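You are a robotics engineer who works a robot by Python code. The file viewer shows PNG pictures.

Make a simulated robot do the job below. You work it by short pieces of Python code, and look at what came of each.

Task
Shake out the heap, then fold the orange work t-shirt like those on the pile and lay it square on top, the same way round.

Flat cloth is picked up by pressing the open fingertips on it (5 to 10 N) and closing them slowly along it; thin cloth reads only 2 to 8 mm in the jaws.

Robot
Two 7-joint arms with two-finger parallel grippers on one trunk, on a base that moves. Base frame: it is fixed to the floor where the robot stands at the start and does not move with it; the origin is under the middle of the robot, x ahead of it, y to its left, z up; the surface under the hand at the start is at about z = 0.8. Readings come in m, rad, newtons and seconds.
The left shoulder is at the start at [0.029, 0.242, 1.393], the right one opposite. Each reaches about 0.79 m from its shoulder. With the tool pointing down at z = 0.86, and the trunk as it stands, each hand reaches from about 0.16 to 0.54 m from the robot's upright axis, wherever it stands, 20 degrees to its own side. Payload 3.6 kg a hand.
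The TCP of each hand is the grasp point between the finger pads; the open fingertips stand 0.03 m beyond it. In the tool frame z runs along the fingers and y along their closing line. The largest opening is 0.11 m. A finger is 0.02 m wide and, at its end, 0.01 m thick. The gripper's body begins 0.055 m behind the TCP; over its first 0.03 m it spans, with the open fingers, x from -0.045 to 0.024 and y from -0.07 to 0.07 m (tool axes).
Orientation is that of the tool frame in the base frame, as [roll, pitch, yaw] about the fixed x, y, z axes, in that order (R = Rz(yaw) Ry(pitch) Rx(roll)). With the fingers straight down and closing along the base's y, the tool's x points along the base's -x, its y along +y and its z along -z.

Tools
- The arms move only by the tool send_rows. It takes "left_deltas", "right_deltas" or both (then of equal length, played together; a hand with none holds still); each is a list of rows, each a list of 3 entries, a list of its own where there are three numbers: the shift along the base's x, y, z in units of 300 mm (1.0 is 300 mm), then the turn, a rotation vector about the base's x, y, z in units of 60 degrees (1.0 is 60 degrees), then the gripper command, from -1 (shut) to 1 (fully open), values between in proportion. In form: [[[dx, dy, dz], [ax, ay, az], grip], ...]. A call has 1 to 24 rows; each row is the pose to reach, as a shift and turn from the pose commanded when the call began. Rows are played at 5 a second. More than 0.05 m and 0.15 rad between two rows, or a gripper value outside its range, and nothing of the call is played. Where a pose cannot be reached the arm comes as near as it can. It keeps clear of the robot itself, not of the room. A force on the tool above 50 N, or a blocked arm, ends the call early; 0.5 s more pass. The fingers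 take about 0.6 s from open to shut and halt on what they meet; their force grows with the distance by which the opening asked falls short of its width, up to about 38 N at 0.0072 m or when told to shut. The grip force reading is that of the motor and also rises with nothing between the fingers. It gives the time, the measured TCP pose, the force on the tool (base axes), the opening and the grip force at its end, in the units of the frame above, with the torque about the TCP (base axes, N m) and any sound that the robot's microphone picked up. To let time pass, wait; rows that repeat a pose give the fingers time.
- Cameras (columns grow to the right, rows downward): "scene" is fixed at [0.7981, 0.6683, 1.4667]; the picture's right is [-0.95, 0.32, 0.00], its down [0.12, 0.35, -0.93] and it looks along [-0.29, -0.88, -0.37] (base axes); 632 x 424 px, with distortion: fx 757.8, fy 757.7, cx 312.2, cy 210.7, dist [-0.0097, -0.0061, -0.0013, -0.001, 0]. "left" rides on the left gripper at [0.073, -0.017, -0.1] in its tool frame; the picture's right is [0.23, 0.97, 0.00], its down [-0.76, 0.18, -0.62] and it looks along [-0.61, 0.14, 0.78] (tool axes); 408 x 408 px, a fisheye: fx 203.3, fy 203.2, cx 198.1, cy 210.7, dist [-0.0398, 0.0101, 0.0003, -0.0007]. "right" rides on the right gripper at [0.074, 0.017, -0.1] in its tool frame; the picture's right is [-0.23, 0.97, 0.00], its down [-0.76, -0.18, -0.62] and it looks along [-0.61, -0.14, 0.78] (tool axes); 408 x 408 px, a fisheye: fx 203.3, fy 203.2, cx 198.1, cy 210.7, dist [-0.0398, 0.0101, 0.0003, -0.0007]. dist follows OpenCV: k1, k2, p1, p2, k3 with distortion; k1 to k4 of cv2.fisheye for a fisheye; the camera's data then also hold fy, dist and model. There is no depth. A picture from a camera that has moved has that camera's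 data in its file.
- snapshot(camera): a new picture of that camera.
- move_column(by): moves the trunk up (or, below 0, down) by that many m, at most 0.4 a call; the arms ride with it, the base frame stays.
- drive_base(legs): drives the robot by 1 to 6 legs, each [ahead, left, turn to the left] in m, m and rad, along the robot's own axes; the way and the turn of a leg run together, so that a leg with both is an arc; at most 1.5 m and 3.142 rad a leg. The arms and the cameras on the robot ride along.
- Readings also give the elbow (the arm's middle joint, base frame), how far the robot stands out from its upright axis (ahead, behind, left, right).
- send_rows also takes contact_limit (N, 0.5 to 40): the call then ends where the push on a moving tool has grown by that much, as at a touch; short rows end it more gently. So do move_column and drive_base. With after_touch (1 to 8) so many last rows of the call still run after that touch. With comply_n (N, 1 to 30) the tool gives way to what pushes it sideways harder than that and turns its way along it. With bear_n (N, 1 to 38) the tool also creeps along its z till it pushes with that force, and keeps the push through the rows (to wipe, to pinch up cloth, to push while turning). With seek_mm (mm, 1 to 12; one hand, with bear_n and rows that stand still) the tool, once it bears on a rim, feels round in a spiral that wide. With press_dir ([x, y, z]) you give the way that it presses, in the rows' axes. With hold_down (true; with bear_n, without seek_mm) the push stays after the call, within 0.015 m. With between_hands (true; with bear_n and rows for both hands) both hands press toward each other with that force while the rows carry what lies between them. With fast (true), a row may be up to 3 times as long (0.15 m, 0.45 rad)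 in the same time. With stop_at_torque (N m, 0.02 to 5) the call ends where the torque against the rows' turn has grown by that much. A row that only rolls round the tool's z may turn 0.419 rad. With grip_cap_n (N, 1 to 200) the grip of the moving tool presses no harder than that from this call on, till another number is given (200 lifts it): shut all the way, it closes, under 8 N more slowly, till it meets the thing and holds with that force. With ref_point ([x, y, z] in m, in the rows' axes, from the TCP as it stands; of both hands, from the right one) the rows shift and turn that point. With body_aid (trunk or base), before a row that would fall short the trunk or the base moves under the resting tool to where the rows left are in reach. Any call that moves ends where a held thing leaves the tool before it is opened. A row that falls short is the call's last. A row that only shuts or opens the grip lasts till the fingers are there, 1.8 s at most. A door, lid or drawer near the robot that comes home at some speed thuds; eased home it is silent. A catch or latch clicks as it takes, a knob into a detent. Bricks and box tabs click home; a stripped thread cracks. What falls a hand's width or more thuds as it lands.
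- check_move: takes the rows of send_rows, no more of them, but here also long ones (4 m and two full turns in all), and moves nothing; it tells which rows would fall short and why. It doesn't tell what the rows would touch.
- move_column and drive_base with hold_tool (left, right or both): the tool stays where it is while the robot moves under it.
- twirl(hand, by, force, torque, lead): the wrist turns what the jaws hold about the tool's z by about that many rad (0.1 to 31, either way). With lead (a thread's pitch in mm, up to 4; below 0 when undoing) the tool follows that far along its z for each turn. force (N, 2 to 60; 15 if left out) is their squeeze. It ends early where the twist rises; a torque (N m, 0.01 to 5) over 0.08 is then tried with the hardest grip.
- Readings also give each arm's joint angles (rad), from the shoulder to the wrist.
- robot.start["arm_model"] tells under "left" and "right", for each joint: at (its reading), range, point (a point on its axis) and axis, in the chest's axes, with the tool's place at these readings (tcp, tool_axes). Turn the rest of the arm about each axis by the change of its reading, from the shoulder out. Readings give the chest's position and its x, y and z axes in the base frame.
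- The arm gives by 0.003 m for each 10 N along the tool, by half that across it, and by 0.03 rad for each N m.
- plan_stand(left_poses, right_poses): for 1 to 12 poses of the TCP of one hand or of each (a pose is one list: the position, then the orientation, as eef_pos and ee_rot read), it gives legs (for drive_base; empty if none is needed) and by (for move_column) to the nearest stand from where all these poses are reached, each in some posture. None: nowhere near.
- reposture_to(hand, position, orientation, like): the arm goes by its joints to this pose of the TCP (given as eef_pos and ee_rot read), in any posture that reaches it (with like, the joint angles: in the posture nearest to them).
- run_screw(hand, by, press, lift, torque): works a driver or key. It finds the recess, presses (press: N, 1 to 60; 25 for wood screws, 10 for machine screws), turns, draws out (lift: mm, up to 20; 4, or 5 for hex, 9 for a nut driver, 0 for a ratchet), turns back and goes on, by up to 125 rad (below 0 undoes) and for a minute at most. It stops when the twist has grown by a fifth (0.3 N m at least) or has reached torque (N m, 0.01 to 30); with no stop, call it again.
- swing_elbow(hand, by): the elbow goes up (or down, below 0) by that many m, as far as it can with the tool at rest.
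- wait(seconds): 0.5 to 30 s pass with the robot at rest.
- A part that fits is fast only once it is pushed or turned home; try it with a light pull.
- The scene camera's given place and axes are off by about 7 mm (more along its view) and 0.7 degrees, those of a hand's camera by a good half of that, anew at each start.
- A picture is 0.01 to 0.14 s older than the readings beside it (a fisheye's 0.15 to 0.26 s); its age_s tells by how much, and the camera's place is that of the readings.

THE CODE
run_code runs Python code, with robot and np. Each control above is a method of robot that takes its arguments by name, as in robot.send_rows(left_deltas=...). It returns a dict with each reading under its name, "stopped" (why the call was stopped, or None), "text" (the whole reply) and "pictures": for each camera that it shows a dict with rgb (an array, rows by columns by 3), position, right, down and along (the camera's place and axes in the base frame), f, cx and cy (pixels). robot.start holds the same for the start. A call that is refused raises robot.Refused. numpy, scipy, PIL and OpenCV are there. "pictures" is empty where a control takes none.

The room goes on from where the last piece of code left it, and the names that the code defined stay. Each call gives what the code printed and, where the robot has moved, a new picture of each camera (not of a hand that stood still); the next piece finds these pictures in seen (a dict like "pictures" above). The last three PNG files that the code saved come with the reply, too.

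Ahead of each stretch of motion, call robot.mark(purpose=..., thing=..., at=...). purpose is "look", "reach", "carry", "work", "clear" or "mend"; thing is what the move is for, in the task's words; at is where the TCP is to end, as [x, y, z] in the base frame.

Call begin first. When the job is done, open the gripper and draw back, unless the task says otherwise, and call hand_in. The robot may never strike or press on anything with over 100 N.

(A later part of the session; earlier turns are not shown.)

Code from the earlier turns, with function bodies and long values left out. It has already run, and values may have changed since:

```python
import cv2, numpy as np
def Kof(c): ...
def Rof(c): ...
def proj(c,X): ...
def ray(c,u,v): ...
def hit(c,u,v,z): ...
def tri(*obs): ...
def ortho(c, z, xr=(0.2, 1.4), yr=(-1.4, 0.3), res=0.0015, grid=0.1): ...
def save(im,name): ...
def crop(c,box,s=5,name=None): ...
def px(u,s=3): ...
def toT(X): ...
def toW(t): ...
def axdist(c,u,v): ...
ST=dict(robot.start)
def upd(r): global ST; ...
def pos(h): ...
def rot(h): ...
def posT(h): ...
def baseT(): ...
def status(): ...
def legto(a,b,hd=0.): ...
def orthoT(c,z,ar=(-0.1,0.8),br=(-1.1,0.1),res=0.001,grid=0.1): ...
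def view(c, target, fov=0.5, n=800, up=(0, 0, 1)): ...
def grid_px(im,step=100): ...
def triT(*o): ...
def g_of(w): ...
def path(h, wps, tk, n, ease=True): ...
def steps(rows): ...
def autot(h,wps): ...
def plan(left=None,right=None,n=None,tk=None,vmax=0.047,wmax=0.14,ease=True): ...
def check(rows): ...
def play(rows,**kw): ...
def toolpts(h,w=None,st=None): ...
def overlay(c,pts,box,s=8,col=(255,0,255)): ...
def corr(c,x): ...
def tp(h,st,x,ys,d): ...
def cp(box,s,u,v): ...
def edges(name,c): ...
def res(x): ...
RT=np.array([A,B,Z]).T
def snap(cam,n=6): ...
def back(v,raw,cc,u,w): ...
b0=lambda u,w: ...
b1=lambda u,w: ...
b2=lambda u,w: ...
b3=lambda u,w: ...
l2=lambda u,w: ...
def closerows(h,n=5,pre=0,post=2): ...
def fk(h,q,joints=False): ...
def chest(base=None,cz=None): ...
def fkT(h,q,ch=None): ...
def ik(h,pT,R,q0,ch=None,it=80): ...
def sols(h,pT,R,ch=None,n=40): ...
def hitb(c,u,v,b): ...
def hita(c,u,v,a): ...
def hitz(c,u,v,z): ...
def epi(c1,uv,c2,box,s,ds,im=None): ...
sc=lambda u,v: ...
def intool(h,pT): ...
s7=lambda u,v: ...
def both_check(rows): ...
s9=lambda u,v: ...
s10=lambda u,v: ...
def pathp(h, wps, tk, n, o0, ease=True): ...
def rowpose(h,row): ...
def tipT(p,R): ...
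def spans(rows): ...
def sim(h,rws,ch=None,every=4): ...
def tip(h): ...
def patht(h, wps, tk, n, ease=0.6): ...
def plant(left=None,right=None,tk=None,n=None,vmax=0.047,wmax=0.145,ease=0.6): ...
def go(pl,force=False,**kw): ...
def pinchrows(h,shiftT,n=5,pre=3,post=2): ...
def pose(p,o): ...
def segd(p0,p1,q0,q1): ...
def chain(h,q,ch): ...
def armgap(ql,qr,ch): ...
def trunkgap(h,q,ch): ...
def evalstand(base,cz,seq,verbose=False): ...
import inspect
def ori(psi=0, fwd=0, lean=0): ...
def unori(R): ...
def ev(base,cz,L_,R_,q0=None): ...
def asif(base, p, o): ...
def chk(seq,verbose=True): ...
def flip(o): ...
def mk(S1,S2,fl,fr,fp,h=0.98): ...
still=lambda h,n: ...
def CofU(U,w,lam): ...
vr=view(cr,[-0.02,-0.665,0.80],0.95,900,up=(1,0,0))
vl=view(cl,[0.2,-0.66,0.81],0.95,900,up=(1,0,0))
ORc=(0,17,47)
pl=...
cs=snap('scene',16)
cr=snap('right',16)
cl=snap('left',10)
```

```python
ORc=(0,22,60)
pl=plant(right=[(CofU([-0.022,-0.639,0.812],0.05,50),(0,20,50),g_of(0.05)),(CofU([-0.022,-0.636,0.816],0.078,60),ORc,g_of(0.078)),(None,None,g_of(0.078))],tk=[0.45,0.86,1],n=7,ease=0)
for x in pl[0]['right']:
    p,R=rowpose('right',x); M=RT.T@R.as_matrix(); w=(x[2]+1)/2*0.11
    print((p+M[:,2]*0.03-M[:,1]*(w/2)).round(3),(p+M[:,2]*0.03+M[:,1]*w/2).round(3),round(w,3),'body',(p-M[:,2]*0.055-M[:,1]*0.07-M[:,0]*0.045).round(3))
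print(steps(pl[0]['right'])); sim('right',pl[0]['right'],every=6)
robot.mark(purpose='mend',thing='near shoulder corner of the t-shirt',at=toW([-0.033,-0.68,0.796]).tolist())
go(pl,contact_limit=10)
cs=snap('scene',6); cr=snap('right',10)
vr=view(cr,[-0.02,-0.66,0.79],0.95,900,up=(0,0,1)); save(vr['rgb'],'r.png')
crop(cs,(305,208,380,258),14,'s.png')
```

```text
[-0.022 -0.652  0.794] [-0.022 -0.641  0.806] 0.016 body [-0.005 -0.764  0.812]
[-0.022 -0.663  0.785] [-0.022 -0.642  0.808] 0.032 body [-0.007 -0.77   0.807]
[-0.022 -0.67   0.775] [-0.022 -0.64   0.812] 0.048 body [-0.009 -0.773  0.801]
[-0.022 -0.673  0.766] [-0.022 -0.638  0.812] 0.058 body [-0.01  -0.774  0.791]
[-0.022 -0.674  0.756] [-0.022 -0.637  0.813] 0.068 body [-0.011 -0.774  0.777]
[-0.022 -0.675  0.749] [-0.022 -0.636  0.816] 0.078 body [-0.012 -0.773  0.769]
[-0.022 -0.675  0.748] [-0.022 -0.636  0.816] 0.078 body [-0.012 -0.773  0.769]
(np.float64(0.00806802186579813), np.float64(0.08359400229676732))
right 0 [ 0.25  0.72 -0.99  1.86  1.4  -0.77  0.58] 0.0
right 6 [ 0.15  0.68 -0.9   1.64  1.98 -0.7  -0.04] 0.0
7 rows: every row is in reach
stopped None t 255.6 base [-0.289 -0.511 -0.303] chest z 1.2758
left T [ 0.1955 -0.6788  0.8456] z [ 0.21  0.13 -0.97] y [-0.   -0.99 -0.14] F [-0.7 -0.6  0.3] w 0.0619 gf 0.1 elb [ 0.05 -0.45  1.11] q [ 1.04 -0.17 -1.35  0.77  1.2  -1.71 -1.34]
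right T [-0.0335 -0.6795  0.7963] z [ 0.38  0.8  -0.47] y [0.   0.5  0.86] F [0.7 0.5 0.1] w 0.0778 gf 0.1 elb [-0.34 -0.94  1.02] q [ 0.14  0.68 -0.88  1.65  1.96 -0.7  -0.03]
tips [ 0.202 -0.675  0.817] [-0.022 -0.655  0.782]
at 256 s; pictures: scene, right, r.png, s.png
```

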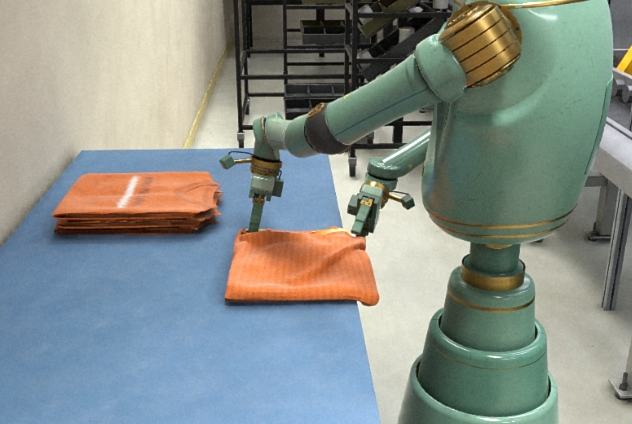

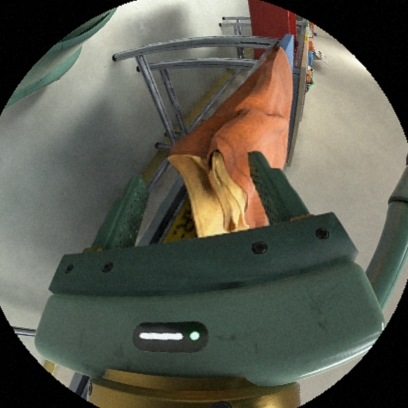

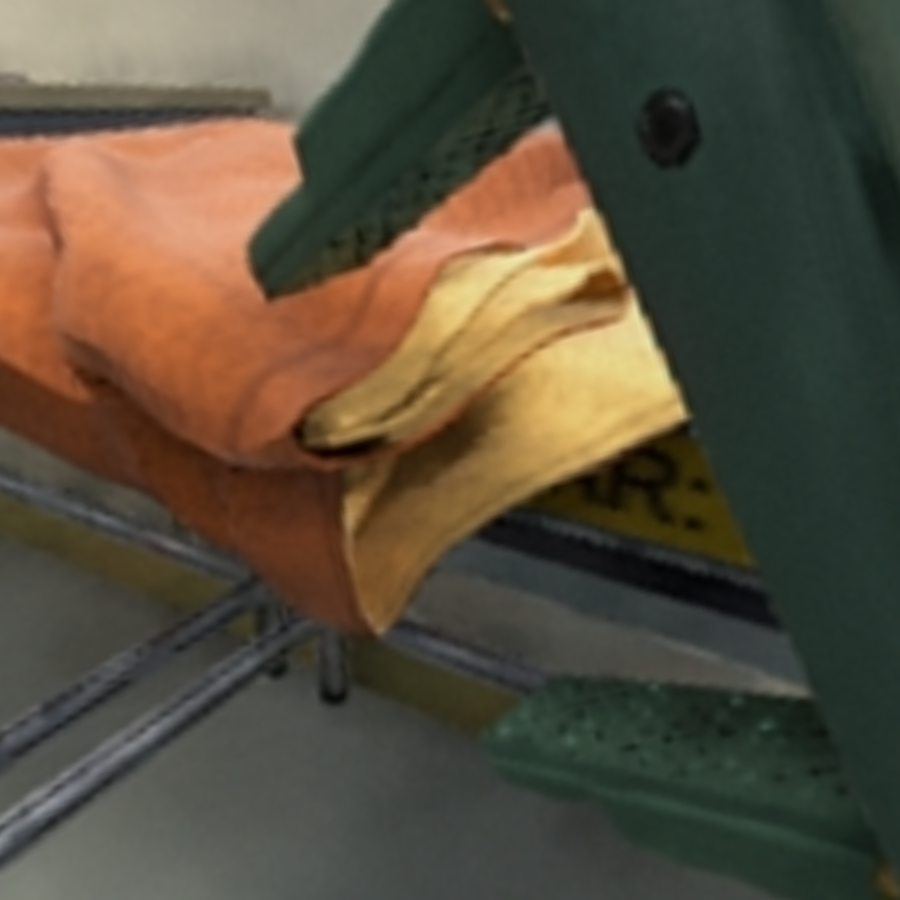

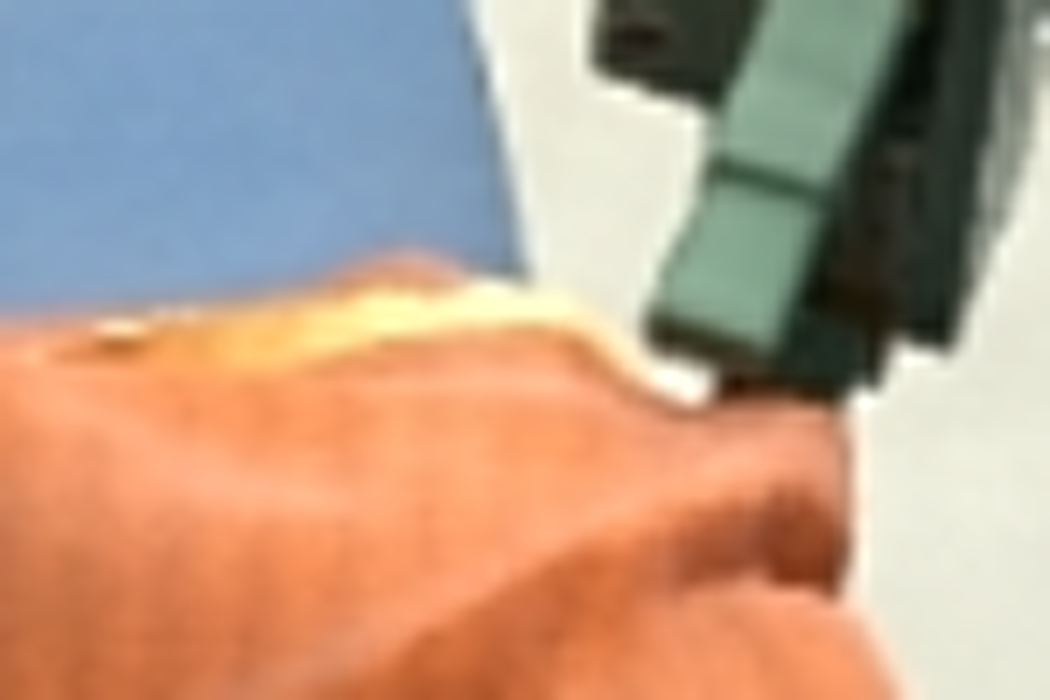

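```python
print('cam',toT(cr['position']).round(3))
for nm,(u,v),As in[('shoulder corner',(380,632),(-0.02,-0.028,-0.036,-0.044)),('edge mid',(470,530),(-0.008,-0.015,-0.022)),('edge on table',(685,415),(0.0,0.008)),('hem corner',(305,435),(-0.03,-0.038,-0.045)),('flap hem',(480,390),(-0.015,-0.022)),('top hem',(430,300),(-0.015,-0.022)),('side fold',(250,570),(-0.03,-0.04)),('upper tip',(268,297),(-0.031,)),('lower tip',(485,740),(-0.031,)),('lower tip2',(550,680),(-0.013,)),('label bottom',(750,565),(-0.004,)),('apron bottom',(800,695),(-0.004,0.01))]:
    print(nm,[hita(vr,u,v,a).round(3).tolist() for a in As])
```

```text
cam [-0.134 -0.728  0.845]
shoulder corner [[-0.02, -0.645, 0.749], [-0.028, -0.65, 0.756], [-0.036, -0.656, 0.763], [-0.044, -0.662, 0.769]]
edge mid [[-0.008, -0.657, 0.769], [-0.015, -0.661, 0.773], [-0.022, -0.665, 0.777]]
edge on table [[0.0, -0.693, 0.796], [0.008, -0.691, 0.793]]
hem corner [[-0.03, -0.638, 0.792], [-0.038, -0.645, 0.796], [-0.045, -0.651, 0.799]]
flap hem [[-0.015, -0.663, 0.799], [-0.022, -0.667, 0.802]]
top hem [[-0.015, -0.653, 0.813], [-0.022, -0.658, 0.815]]
side fold [[-0.03, -0.622, 0.761], [-0.04, -0.632, 0.769]]
upper tip [[-0.031, -0.633, 0.814]]
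lower tip [[-0.031, -0.673, 0.744]]
lower tip2 [[-0.013, -0.677, 0.746]]
label bottom [[-0.004, -0.707, 0.774]]
apron bottom [[-0.004, -0.717, 0.753], [0.01, -0.716, 0.743]]
at 256 s; pictures: none, as the robot has not moved
```

```python
def CofL(L,w,lam): l=np.radians(lam); return np.array(L,float)+w/2*np.array([0,np.cos(l),np.sin(l)])
ORc=(0,22,68)
pl=plant(right=[(CofL([-0.022,-0.662,0.731],0.10,66),(0,22,66),g_of(0.10)),(CofL([-0.022,-0.622,0.732],0.10,68),ORc,g_of(0.10)),(CofL([-0.023,-0.630,0.776],0.045,68),ORc,g_of(0.045)),(CofL([-0.023,-0.633,0.799],0.015,68),ORc,g_of(0.015)),(CofL([-0.023,-0.633,0.802],0.009,68),ORc,-1),(None,None,-1)],tk=np.array([3,6,10,13,14,15])/15,n=15,ease=0)
for x in pl[0]['right']:
    p,R=rowpose('right',x); M=RT.T@R.as_matrix(); w=(x[2]+1)/2*0.11
    print((p+M[:,2]*0.03-M[:,1]*(w/2)).round(3),(p+M[:,2]*0.03+M[:,1]*w/2).round(3),round(w,3),'body',(p-M[:,2]*0.055-M[:,1]*0.07-M[:,0]*0.045).round(3))
print(steps(pl[0]['right'])); sim('right',pl[0]['right'],every=7)
robot.mark(purpose='mend',thing='near shoulder corner of the t-shirt',at=toW([-0.034,-0.657,0.817]).tolist())
go(pl,contact_limit=10)
cs=snap('scene',8); cr=snap('right',12)
vr=view(cr,[-0.02,-0.64,0.80],0.8,900,up=(0,0,1)); save(vr['rgb'],'r.png')
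crop(cs,(305,208,380,258),14,'s.png')
```

```text
[-0.022 -0.673  0.742] [-0.022 -0.633  0.817] 0.085 body [-0.012 -0.77   0.762]
[-0.022 -0.668  0.736] [-0.022 -0.628  0.819] 0.093 body [-0.012 -0.765  0.755]
[-0.022 -0.662  0.731] [-0.022 -0.621  0.822] 0.1 body [-0.012 -0.758  0.752]
[-0.022 -0.648  0.731] [-0.022 -0.609  0.823] 0.1 body [-0.012 -0.744  0.75 ]
[-0.022 -0.631  0.731] [-0.022 -0.593  0.824] 0.1 body [-0.012 -0.727  0.749]
[-0.022 -0.622  0.732] [-0.022 -0.585  0.825] 0.1 body [-0.012 -0.718  0.749]
[-0.022 -0.622  0.741] [-0.022 -0.589  0.821] 0.086 body [-0.012 -0.72   0.752]
[-0.023 -0.624  0.753] [-0.023 -0.597  0.82 ] 0.073 body [-0.013 -0.726  0.757]
[-0.023 -0.628  0.765] [-0.023 -0.606  0.819] 0.059 body [-0.013 -0.732  0.763]
[-0.023 -0.63   0.776] [-0.023 -0.613  0.818] 0.045 body [-0.013 -0.736  0.768]
[-0.023 -0.632  0.785] [-0.023 -0.618  0.817] 0.035 body [-0.013 -0.74   0.772]
[-0.023 -0.633  0.793] [-0.023 -0.623  0.816] 0.025 body [-0.013 -0.743  0.775]
[-0.023 -0.633  0.799] [-0.023 -0.627  0.813] 0.015 body [-0.013 -0.745  0.777]
[-0.023 -0.631  0.806] [-0.023 -0.631  0.806] 0.0 body [-0.013 -0.746  0.777]
[-0.023 -0.631  0.806] [-0.023 -0.631  0.806] 0.0 body [-0.013 -0.746  0.777]
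(np.float64(0.016844713887993676), np.float64(0.046095154495167254))
right 0 [ 0.12  0.64 -0.85  1.59  2.06 -0.75 -0.11] 0.0
right 7 [ 0.1   0.56 -0.86  1.57  2.1  -0.76 -0.15] 0.0
right 14 [ 0.11  0.63 -0.84  1.65  2.12 -0.76 -0.1 ] 0.0
15 rows: every row is in reach
stopped None t 260.3 base [-0.289 -0.511 -0.303] chest z 1.2758
left T [ 0.1955 -0.6788  0.8456] z [ 0.21  0.13 -0.97] y [-0.   -0.99 -0.14] F [-0.6 -0.9  0.2] w 0.0619 gf 0.0 elb [ 0.05 -0.45  1.11] q [ 1.05 -0.17 -1.35  0.77  1.2  -1.71 -1.34]
right T [-0.0335 -0.6572  0.8162] z [ 0.37  0.86 -0.34] y [-0.    0.37  0.93] F [0.6 1.  0.8] w 0.0076 gf 33.6 elb [-0.34 -0.92  1.01] q [ 0.1   0.63 -0.83  1.64  2.12 -0.78 -0.1 ]
tips [ 0.202 -0.675  0.817] [-0.022 -0.631  0.806]
at 260 s; pictures: scene, right, r.png, s.png
```

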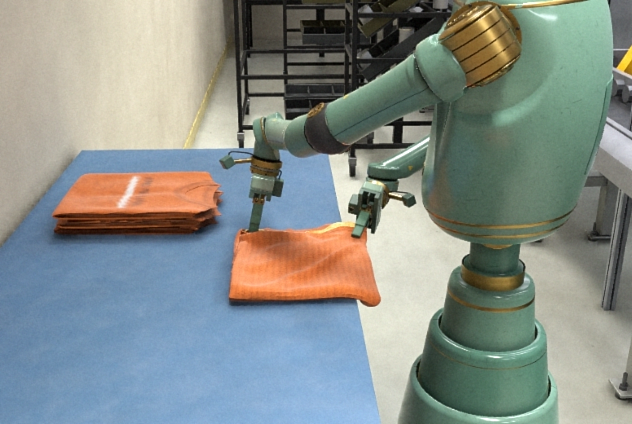

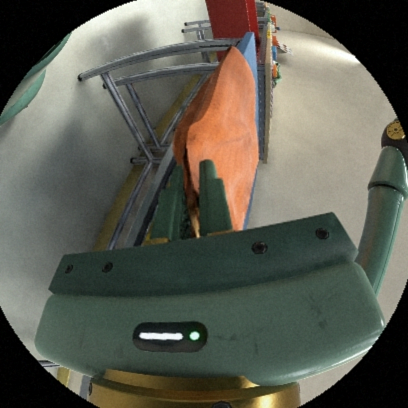

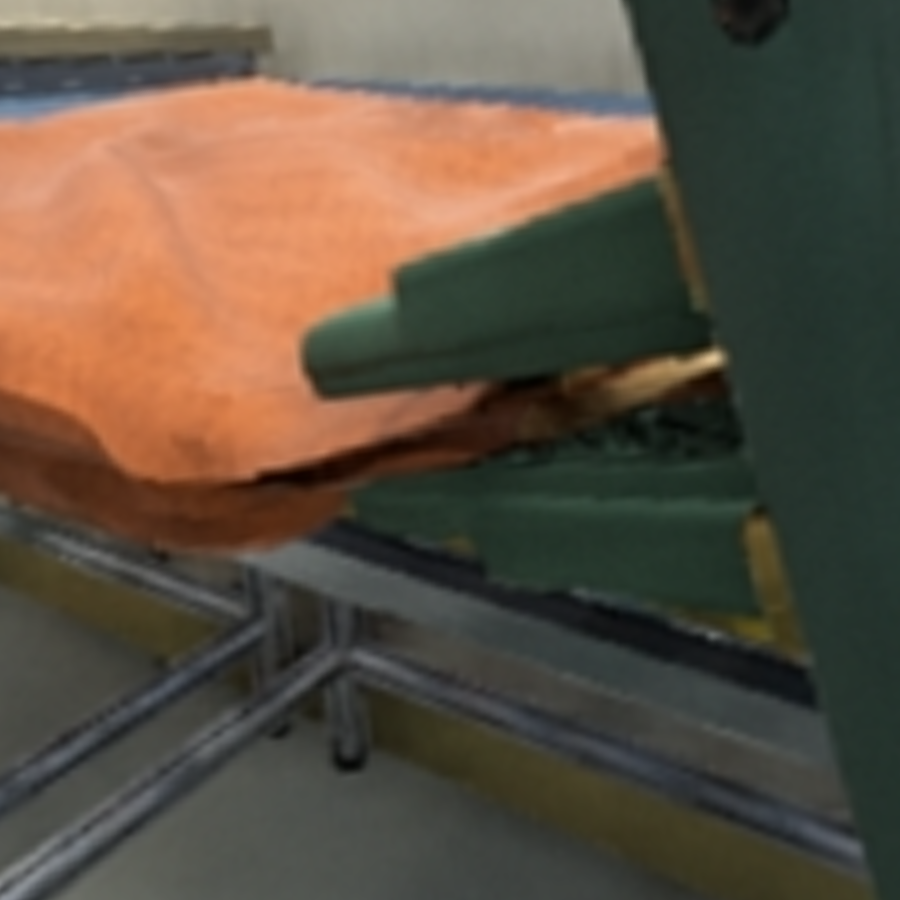

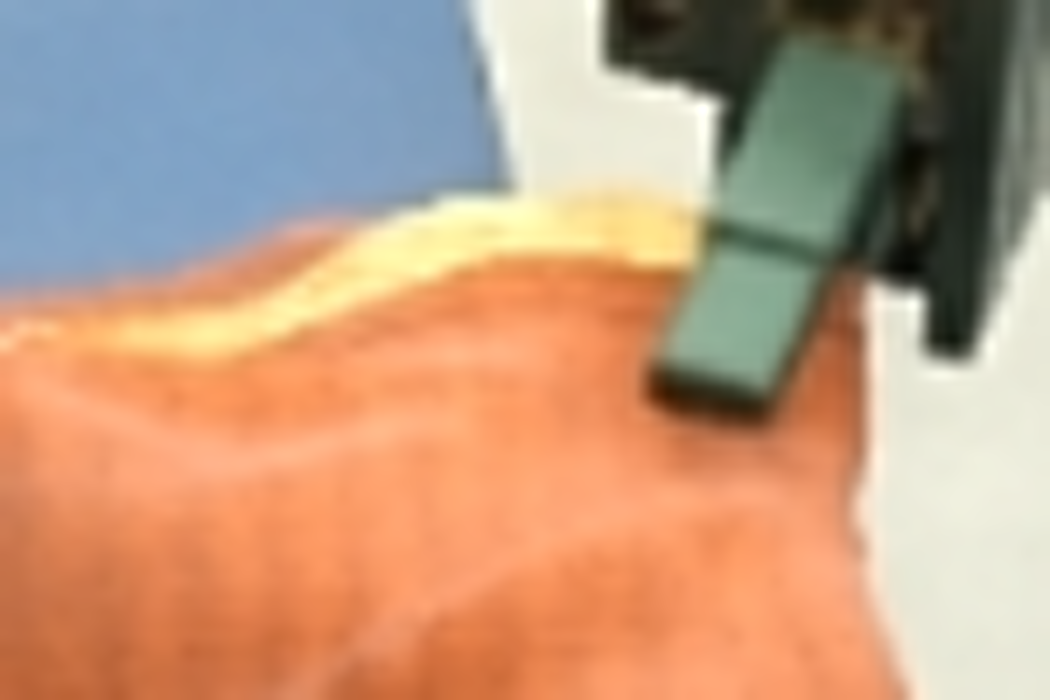

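```python
cs=snap('scene',6); cl=snap('left',10)
save(orthoT(cl,0.808,(0.11,0.29),(-0.75,-0.57),0.000225,0.02),'l.png')
crop(cs,(210,200,400,320),5,'s.png')
```

```text
at 260 s; pictures: l.png, s.png
```

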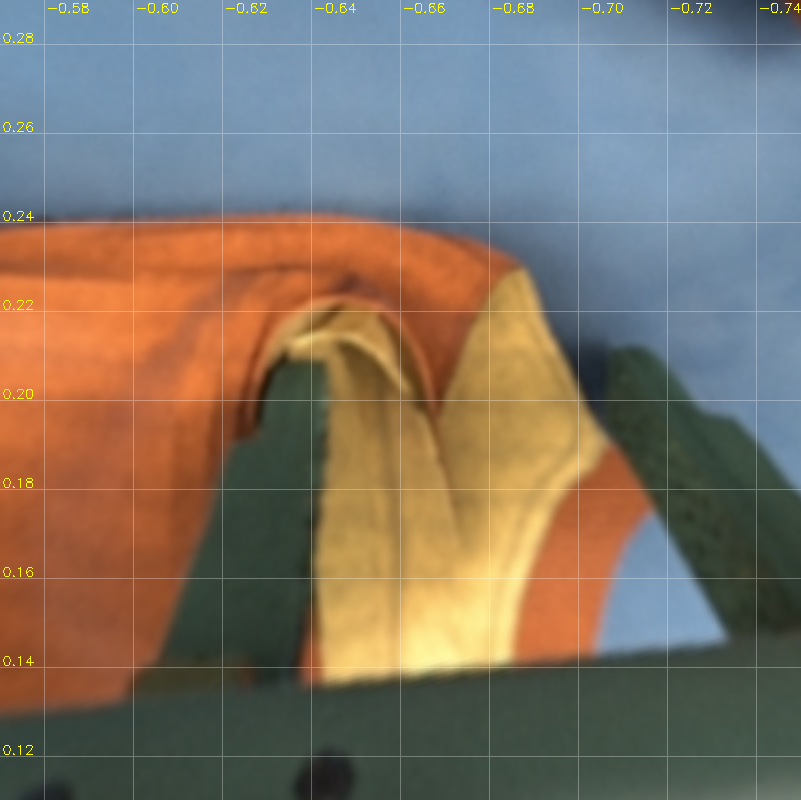

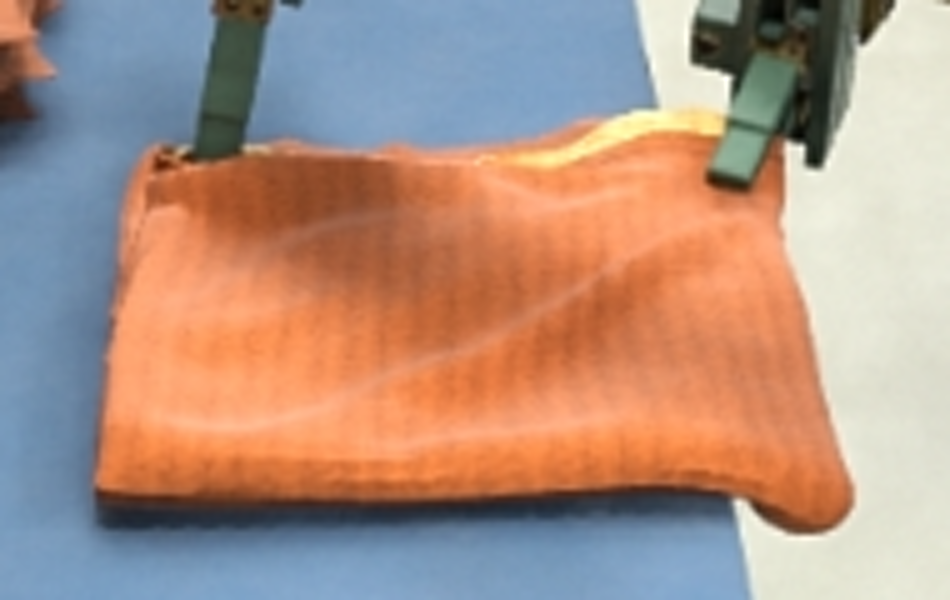

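```python
ws=[0.062]*5+list(np.linspace(0.062,0.016,8)[1:])+[0,0,0]
rows={'left':[[(RT@np.array([0,(0.062-max(w,0.010))/2,0])/0.3).tolist(),[0,0,0],float(g_of(w)) if w>0 else -1.0] for w in ws]}
robot.mark(purpose='reach',thing='collar end of the folded t-shirt',at=toW([0.196,-0.653,0.84]).tolist())
r=play(rows,bear_n=6,press_dir=[0,0,-1]); status(); print(tip('left').round(4))
cs=snap('scene',8); cl=snap('left',12)
vl=view(cl,[0.2,-0.65,0.82],0.8,900,up=(0,0,1)); save(vl['rgb'],'l.png')
crop(cs,(220,205,330,258),9,'s.png')
```

```text
stopped None t 263.6 base [-0.289 -0.511 -0.303] chest z 1.2758
left T [ 0.1953 -0.6546  0.8396] z [ 0.21  0.14 -0.97] y [-0.   -0.99 -0.14] F [-0.7 -2.1  6. ] w 0.0043 gf 37.8 elb [ 0.05 -0.42  1.1 ] q [ 1.01 -0.07 -1.35  0.92  1.21 -1.76 -1.3 ]
right T [-0.0337 -0.6572  0.8162] z [ 0.37  0.86 -0.34] y [-0.    0.37  0.93] F [0.5 0.9 0.7] w 0.0076 gf 32.5 elb [-0.34 -0.92  1.01] q [ 0.1   0.63 -0.83  1.64  2.12 -0.78 -0.1 ]
[ 0.2016 -0.6504  0.8106]
at 264 s; pictures: scene, left, l.png, s.png
```

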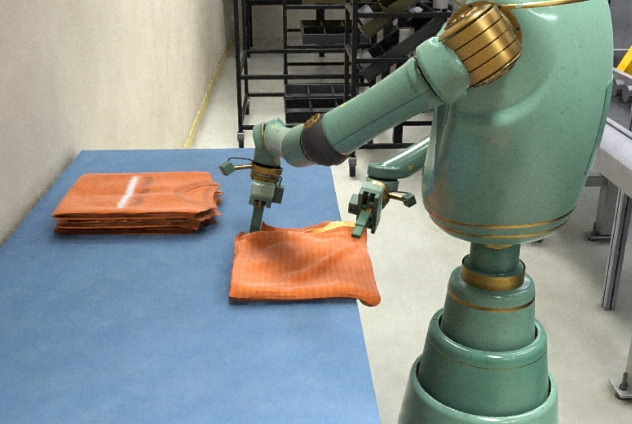

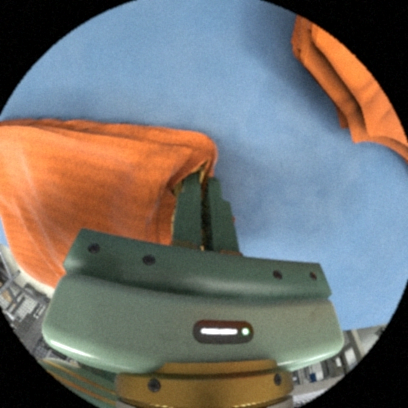

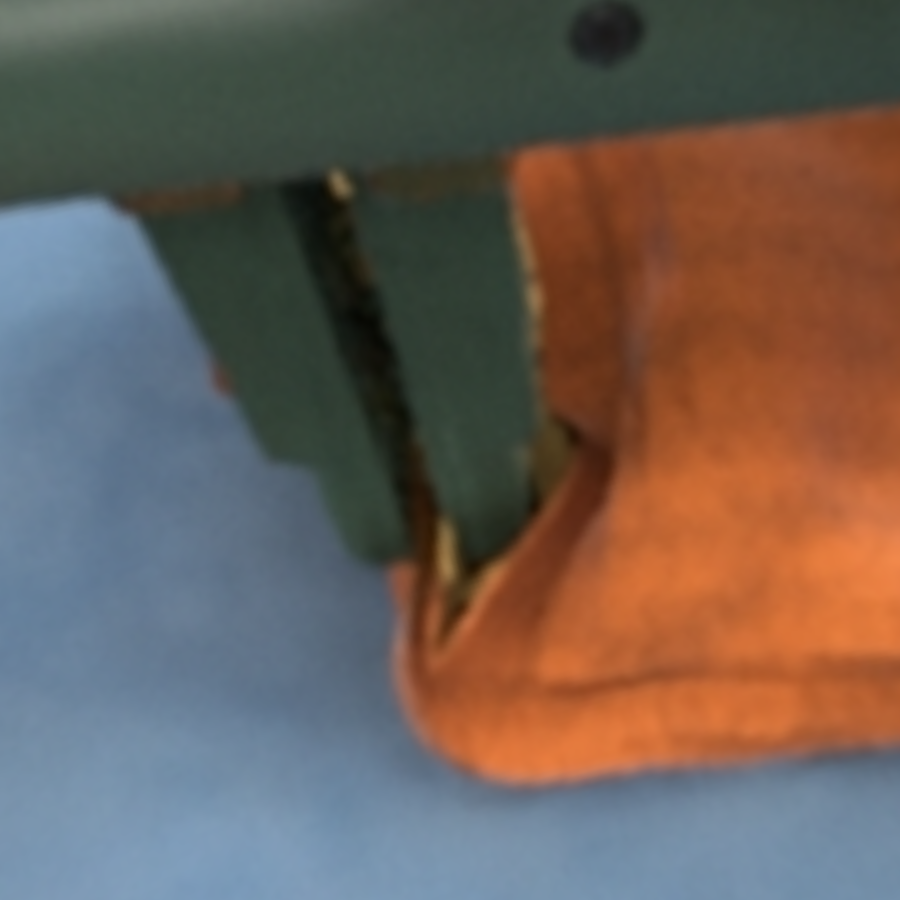

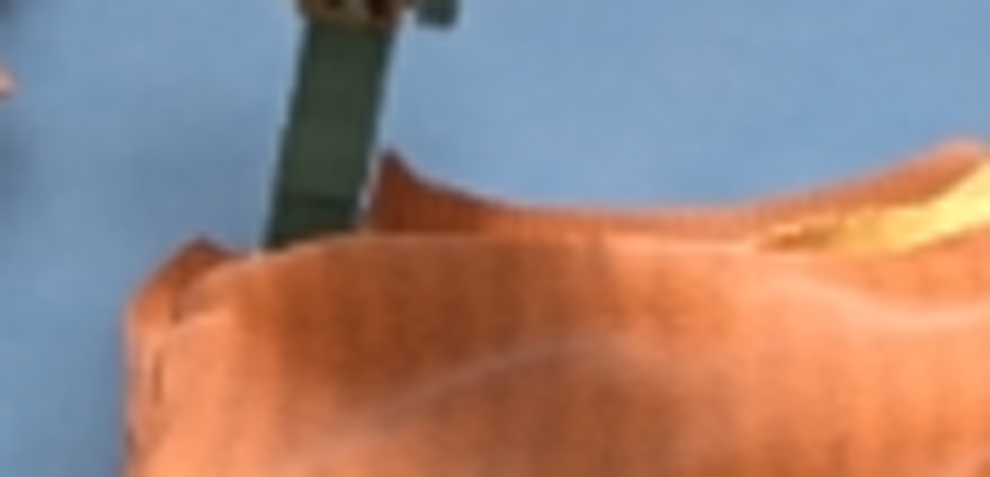

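```python
for nm,(u,v) in [('belly front',(423,190)),('belly low',(430,218)),('belly bottom',(470,243)),('neck',(470,258)),('ring',(455,278)),('sec1 low',(443,315)),('sec2 top',(432,330)),('sec2 low',(420,385)),('sec3',(403,410)),('chest front',(432,110))]:
    p=hitb(cs,u,v,-0.511); print(nm,p.round(3),'r',round(p[0]+0.289,3))
print(ST['stands out'],ST['trunk travel left (down, up)'])
QN={h:np.array(ST[h+'_joint angles']) for h in('left','right')}
def PL(lam,fw=5): return (-90,-fw,lam)     # left hand at the pile: lam = fingers forward from straight down
def PR(lam,fw=10): return (90,fw,-lam)
print(RT.T@ori(*PL(60)).as_matrix()[:,2],RT.T@ori(*PR(60)).as_matrix()[:,2])
for cz in(1.276,1.33):
  for ab in(-0.21,-0.185):
    q={'left':[0.9,0.5,-1.1,1.8,1.5,-1.5,0.2],'right':[0.9,0.5,-1.1,1.8,1.5,-1.5,0.2]}
    for a,z,lam in[(0.30,1.18,45),(0.615,1.17,75),(0.61,1.13,75),(0.55,1.07,70),(0.47,0.98,65),(0.357,0.875,55),(0.28,0.93,55)]:
        e=ev((ab,-0.835,0),cz,([a,-0.723,z],PL(lam)),([a,-0.947,z],PR(lam)),q); q=e['q']
        print(cz,ab,a,z,lam,'e',round(e['e'],3),'gap',round(e['gap'],2),'tg',round(e['tg'],2),q['left'].round(2),q['right'].round(2))
```

```text
belly front [-0.139 -0.511  0.961] r 0.15
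belly low [-0.156 -0.511  0.902] r 0.133
belly bottom [-0.24  -0.511  0.846] r 0.049
neck [-0.242 -0.511  0.813] r 0.047
ring [-0.215 -0.511  0.769] r 0.074
sec1 low [-0.196 -0.511  0.683] r 0.093
sec2 top [-0.174 -0.511  0.648] r 0.115
sec2 low [-0.156 -0.511  0.512] r 0.133
sec3 [-0.122 -0.511  0.448] r 0.167
chest front [-0.147 -0.511  1.12 ] r 0.142
[0.58, 0.32, 0.3, 0.49] [-0.389, 0.374]
[ 0.86272992  0.08715574 -0.49809735] [ 0.85286853  0.17364818 -0.49240388]
1.276 -0.21 0.3 1.18 45 e 0.0 gap 0.23 tg 0.18 [ 1.51  0.51 -1.27  2.04  1.63 -2.28  0.6 ] [ 1.34  0.65 -1.08  2.11  1.47 -1.92  0.24]
1.276 -0.21 0.615 1.17 75 e 0.004 gap 0.23 tg 0.1 [ 1.5  -0.19 -1.44  0.12  0.43 -0.51 -0.29] [ 1.42  0.05 -1.14  0.47  0.62 -0.39 -0.82]
1.276 -0.21 0.61 1.13 75 e 0.004 gap 0.23 tg 0.11 [ 1.44 -0.12 -1.57  0.26  0.37 -0.55 -0.08] [ 1.35  0.05 -1.13  0.47  0.47 -0.34 -0.71]
1.276 -0.21 0.55 1.07 70 e 0.0 gap 0.23 tg 0.14 [ 1.34  0.18 -1.54  0.93  0.39 -0.99  0.14] [ 1.11  0.26 -1.04  1.02  0.35 -0.67 -0.47]
1.276 -0.21 0.47 0.98 65 e 0.0 gap 0.23 tg 0.15 [ 1.16  0.31 -1.55  1.26  0.34 -1.22  0.31] [ 0.85  0.37 -1.01  1.33  0.23 -0.82 -0.32]
1.276 -0.21 0.357 0.875 55 e 0.0 gap 0.23 tg 0.14 [ 0.95  0.4  -1.58  1.51  0.37 -1.42  0.43] [ 0.57  0.46 -1.03  1.58  0.19 -0.97 -0.2 ]
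1.276 -0.21 0.28 0.93 55 e 0.0 gap 0.23 tg 0.15 [ 0.88  0.52 -1.5   1.94  0.49 -1.81  0.52] [ 0.44  0.58 -0.97  2.01  0.27 -1.29 -0.12]
1.276 -0.185 0.3 1.18 45 e 0.0 gap 0.23 tg 0.18 [ 1.53  0.52 -1.3   2.13  1.71 -2.35  0.73] [ 1.35  0.67 -1.09  2.21  1.51 -1.98  0.34]
1.276 -0.185 0.615 1.17 75 e 0.0 gap 0.23 tg 0.13 [ 1.43  0.08 -1.35  0.72  0.36 -0.88 -0.1 ] [ 1.33  0.19 -1.09  0.83  0.48 -0.6  -0.58]
1.276 -0.185 0.61 1.13 75 e 0.0 gap 0.23 tg 0.13 [ 1.37  0.08 -1.37  0.72  0.27 -0.85 -0.01] [ 1.25  0.19 -1.08  0.83  0.35 -0.55 -0.52]
1.276 -0.185 0.55 1.07 70 e 0.0 gap 0.23 tg 0.15 [ 1.22  0.24 -1.34  1.12  0.32 -1.13  0.08] [ 1.06  0.33 -1.04  1.2   0.33 -0.78 -0.39]
1.276 -0.185 0.47 0.98 65 e 0.0 gap 0.23 tg 0.15 [ 1.02  0.35 -1.36  1.4   0.28 -1.31  0.22] [ 0.81  0.42 -1.03  1.46  0.22 -0.9  -0.25]
1.276 -0.185 0.357 0.875 55 e 0.0 gap 0.23 tg 0.15 [ 0.79  0.43 -1.4   1.61  0.28 -1.48  0.34] [ 0.54  0.51 -1.05  1.67  0.17 -1.02 -0.13]
1.276 -0.185 0.28 0.93 55 e 0.0 gap 0.23 tg 0.14 [ 0.67  0.51 -1.32  2.01  0.39 -1.86  0.4 ] [ 0.41  0.61 -1.    2.08  0.24 -1.34 -0.06]
1.33 -0.21 0.3 1.18 45 e 0.0 gap 0.23 tg 0.18 [ 1.37  0.52 -1.3   2.06  1.44 -2.21  0.57] [ 1.21  0.66 -1.12  2.13  1.28 -1.82  0.2 ]
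1.33 -0.21 0.615 1.17 75 e 0.013 gap 0.23 tg 0.1 [ 1.43 -0.21 -1.74  0.06  0.46 -0.42 -0.06] [ 1.4  -0.06 -1.31  0.19  0.76 -0.15 -0.93]
1.33 -0.21 0.61 1.13 75 e 0.022 gap 0.24 tg 0.1 [ 1.38 -0.22 -2.52  0.07  0.97 -0.39  0.21] [ 1.31 -0.07 -1.13  0.19  0.33 -0.11 -0.72]
1.33 -0.21 0.55 1.07 70 e 0.034 gap 0.22 tg 0.09 [ 1.28 -0.25 -2.5   0.06  1.02 -0.46  0.16] [ 1.25 -0.13 -1.29  0.06  0.64 -0.03 -0.89]
1.33 -0.21 0.47 0.98 65 e 0.069 gap 0.2 tg 0.08 [ 1.1  -0.28 -2.54  0.06  0.86 -0.57  0.4 ] [ 1.04 -0.16 -0.27  0.06  0.31  0.09 -1.68]
1.33 -0.21 0.357 0.875 55 e 0.102 gap 0.17 tg 0.05 [ 0.87 -0.32 -2.54  0.06  0.79 -0.71  0.54] [ 0.8  -0.18 -0.19  0.06  0.23  0.21 -1.76]
1.33 -0.21 0.28 0.93 55 e 0.189 gap 0.1 tg 0.04 [ 0.76 -0.37 -1.57  0.06 -0.21 -1.    0.7 ] [ 0.67 -0.26 -0.01  0.06  0.14  0.63 -2.09]
1.33 -0.185 0.3 1.18 45 e 0.0 gap 0.23 tg 0.18 [ 1.38  0.53 -1.33  2.15  1.51 -2.29  0.7 ] [ 1.22  0.69 -1.14  2.23  1.31 -1.88  0.3 ]
1.33 -0.185 0.615 1.17 75 e 0.0 gap 0.23 tg 0.13 [ 1.37  0.04 -1.43  0.62  0.25 -0.78  0.02] [ 1.27  0.17 -1.16  0.75  0.32 -0.48 -0.46]
1.33 -0.185 0.61 1.13 75 e 0.0 gap 0.23 tg 0.12 [ 1.31  0.01 -1.46  0.56  0.14 -0.73  0.12] [ 1.2   0.15 -1.12  0.7   0.15 -0.41 -0.39]
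1.33 -0.185 0.55 1.07 70 e 0.0 gap 0.23 tg 0.14 [ 1.17  0.2  -1.43  1.    0.2  -1.02  0.18] [ 1.01  0.29 -1.08  1.08  0.16 -0.64 -0.31]
1.33 -0.185 0.47 0.98 65 e 0.0 gap 0.23 tg 0.14 [ 0.98  0.3  -1.45  1.24  0.15 -1.2   0.31] [ 0.76  0.38 -1.06  1.31  0.04 -0.75 -0.18]
1.33 -0.185 0.357 0.875 55 e 0.0 gap 0.23 tg 0.14 [ 0.76  0.37 -1.49  1.42  0.16 -1.34  0.41] [ 0.5   0.45 -1.08  1.49 -0.   -0.85 -0.09]
1.33 -0.185 0.28 0.93 55 e 0.0 gap 0.23 tg 0.15 [ 0.65  0.5  -1.41  1.87  0.25 -1.7   0.44] [ 0.35  0.58 -1.03  1.93  0.07 -1.17 -0.05]
at 264 s; pictures: none, as the robot has not moved
```

```python
D=0.2245
def both(c,th,ll,lr,fl=12,fr=22,d=D):
    t=np.radians(th); u=np.array([np.cos(t),np.sin(t),0]); ps=(th+4.9)*90/94.9
    return (np.array(c)+d/2*u,(ps-180,-fl,-ll),-1),(np.array(c)-d/2*u,(ps,fr,lr),-1)
def mkplan(ws,**kw):
    B=[both(*w) for w in ws]; return plant(left=[b[0] for b in B],right=[b[1] for b in B],**kw)
def simboth(rows,every=3,q=None):
    q=q or {h:np.array(ST[h+'_joint angles']) for h in rows}; ch=chest(); n=len(rows['left'])
    for i in range(n):
        es=[];tp=[]
        for h in('left','right'):
            p,R=rowpose(h,rows[h][i]); q[h],e=ik(h,p,R,q[h],ch); es.append(e); tp.append(p+RT.T@R.apply([0,0,0.03]))
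        if i%every==0 or i==n-1: print(i,'e',round(max(es),3),'d',round(np.linalg.norm(tp[0]-tp[1]),4),'gap',round(armgap(q['left'],q['right'],ch),3),'tg',round(trunkgap('right',q['right'],ch),3),q['left'].round(2),q['right'].round(2))
    return q
W1=[([0.115,-0.605,0.90],-2,2,50),([0.15,-0.59,1.0],10,-8,25),([0.165,-0.60,1.08],28,-18,0)]
pl=mkplan(W1); print(steps(pl[0]['left']),steps(pl[0]['right'])); q=simboth(pl[0]); both_check(pl[0])
ch=chest()
for w in [([0.165,-0.615,1.135],43,-28,-17),([0.16,-0.635,1.175],58,-38,-33),([0.15,-0.65,1.19],72.6,-45,-45)]:
    L_,R_=both(*w); e=ev((*baseT()[:2],np.degrees(baseT()[2])),1.2758,L_[:2],R_[:2],q); q=e['q']; print(round(e['e'],3),round(e['gap'],3),round(e['tg'],3),q['left'].round(2),q['right'].round(2))
```

```text
(np.float64(0.03631768998645065), np.float64(0.08514240596259845)) (np.float64(0.0389493617737315), np.float64(0.14226758365194747))
0 e 0.0 d 0.2252 gap 0.249 tg 0.086 [ 1.03  0.03 -1.31  1.08  1.27 -1.85 -1.23] [ 0.22  0.71 -0.98  1.82  1.81 -0.62  0.21]
3 e 0.0 d 0.2249 gap 0.244 tg 0.086 [ 1.1   0.26 -1.17  1.43  1.49 -2.04 -1.06] [ 0.56  0.68 -1.09  2.2   1.23 -1.11  1.24]
6 e 0.0 d 0.2224 gap 0.236 tg 0.113 [ 1.18  0.41 -1.07  1.61  1.64 -2.11 -0.83] [ 1.03  0.53 -1.19  2.23  1.56 -1.66  1.5 ]
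9 e 0.0 d 0.2219 gap 0.233 tg 0.142 [ 1.26  0.5  -1.04  1.75  1.72 -2.14 -0.55] [ 1.31  0.49 -1.24  2.21  1.8  -1.91  1.45]
10 e 0.0 d 0.2245 gap 0.235 tg 0.15 [ 1.28  0.52 -1.04  1.78  1.73 -2.15 -0.47] [ 1.36  0.5  -1.24  2.22  1.84 -1.95  1.4 ]
11 rows: every row is in reach
0.0 0.235 0.174 [ 1.33  0.55 -1.07  1.89  1.71 -2.17 -0.12] [ 1.43  0.55 -1.2   2.2   1.87 -2.06  1.07]
0.0 0.234 0.179 [ 1.48  0.55 -1.21  2.06  1.76 -2.32  0.42] [ 1.36  0.65 -1.04  2.27  1.73 -2.04  0.65]
0.0 0.235 0.155 [ 1.74  0.45 -1.48  2.14  1.96 -2.49  1.04] [ 1.14  0.75 -0.82  2.3   1.53 -1.8   0.09]
at 264 s; pictures: scene
```

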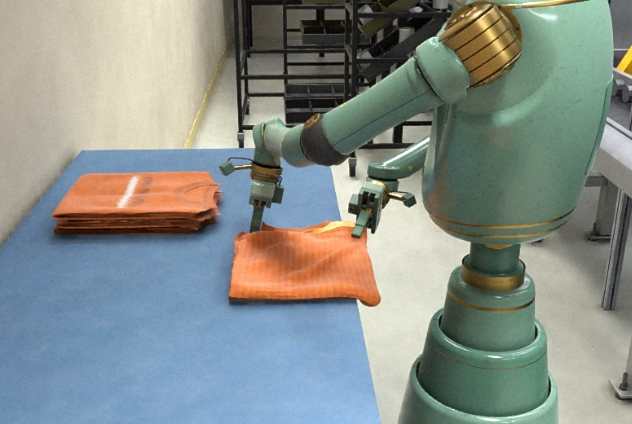

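```python
W1=[([0.097,-0.612,0.885],-3,3,54),([0.14,-0.585,0.99],7,-6,28),([0.165,-0.595,1.08],25,-16,3)]
pl=mkplan(W1,n=16)
for x in pl[0]['right'][:5]:
    p,R=rowpose('right',x); M=RT.T@R.as_matrix(); print('body',(p-M[:,2]*0.055-M[:,1]*0.07-M[:,0]*0.045).round(3))
robot.mark(purpose='carry',thing='folded orange t-shirt',at=toW([0.26,-0.55,1.11]).tolist())
go(pl)
cs=snap('scene',6); crop(cs,(150,60,420,320),3.5,'s.png')
```

```text
body [-0.011 -0.74   0.803]
body [-0.009 -0.733  0.831]
body [-0.005 -0.727  0.862]
body [-0.    -0.724  0.892]
body [ 0.008 -0.721  0.923]
16 rows: every row is in reach
stopped None t 268.0 base [-0.289 -0.511 -0.303] chest z 1.2761
left T [ 0.2565 -0.5423  1.1053] z [ 0.31 -0.14 -0.94] y [ 0.45 -0.85  0.27] F [ 0.3 -0.6 -0.8] w 0.004 gf 37.9 elb [ 0.13 -0.25  1.19] q [ 1.31  0.52 -1.08  1.75  1.77 -2.14 -0.54]
right T [ 0.0542 -0.6491  1.1082] z [ 0.31  0.22 -0.93] y [-0.48  0.88  0.05] F [ 0.6  0.4 -1.1] w 0.0076 gf 32.1 elb [-0.09 -0.95  1.19] q [ 1.32  0.47 -1.21  2.22  1.85 -1.98  1.48]
tips [ 0.266 -0.546  1.077] [ 0.063 -0.643  1.08 ]
at 269 s; pictures: scene, right, left, s.png
```

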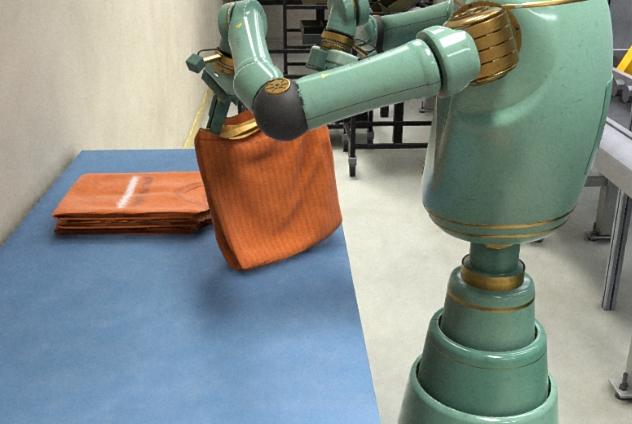

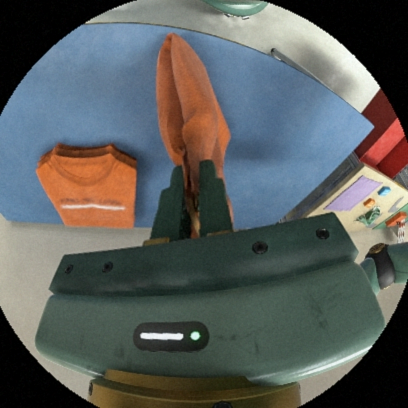

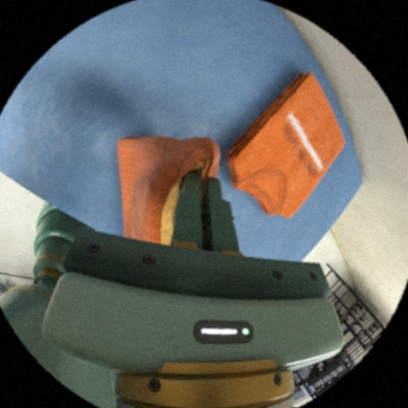

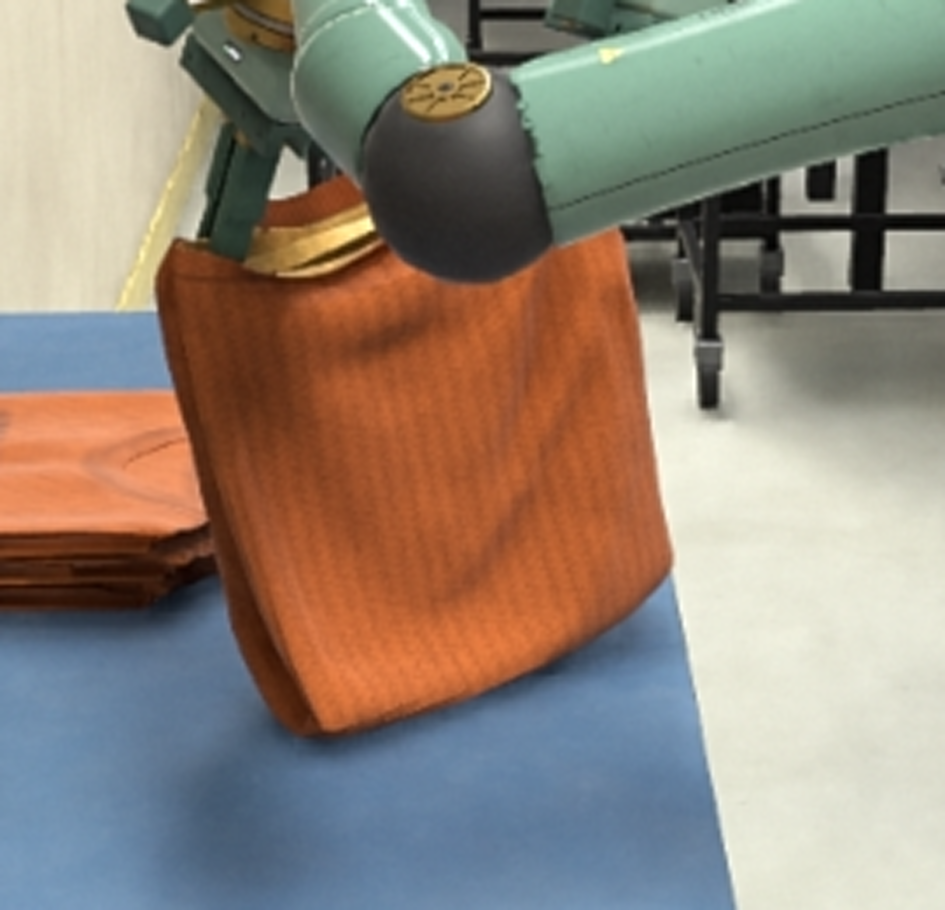

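```python
cl=snap('left',8); cr=snap('right',8); cl1,cr1=cl,cr
save(orthoT(cl,0.85,(0.22,0.70),(-1.06,-0.58),0.0006,0.05),'l.png')
save(orthoT(cr,0.85,(0.22,0.70),(-1.06,-0.58),0.0006,0.05),'r.png')
save(orthoT(cs,0.85,(0.22,0.70),(-1.06,-0.58),0.0006,0.05),'s.png')
print(toT(cl['position']).round(3),toT(cr['position']).round(3))
```

```text
[ 0.283 -0.473  1.209] [-0.042 -0.683  1.176]
at 269 s; pictures: l.png, r.png, s.png
```

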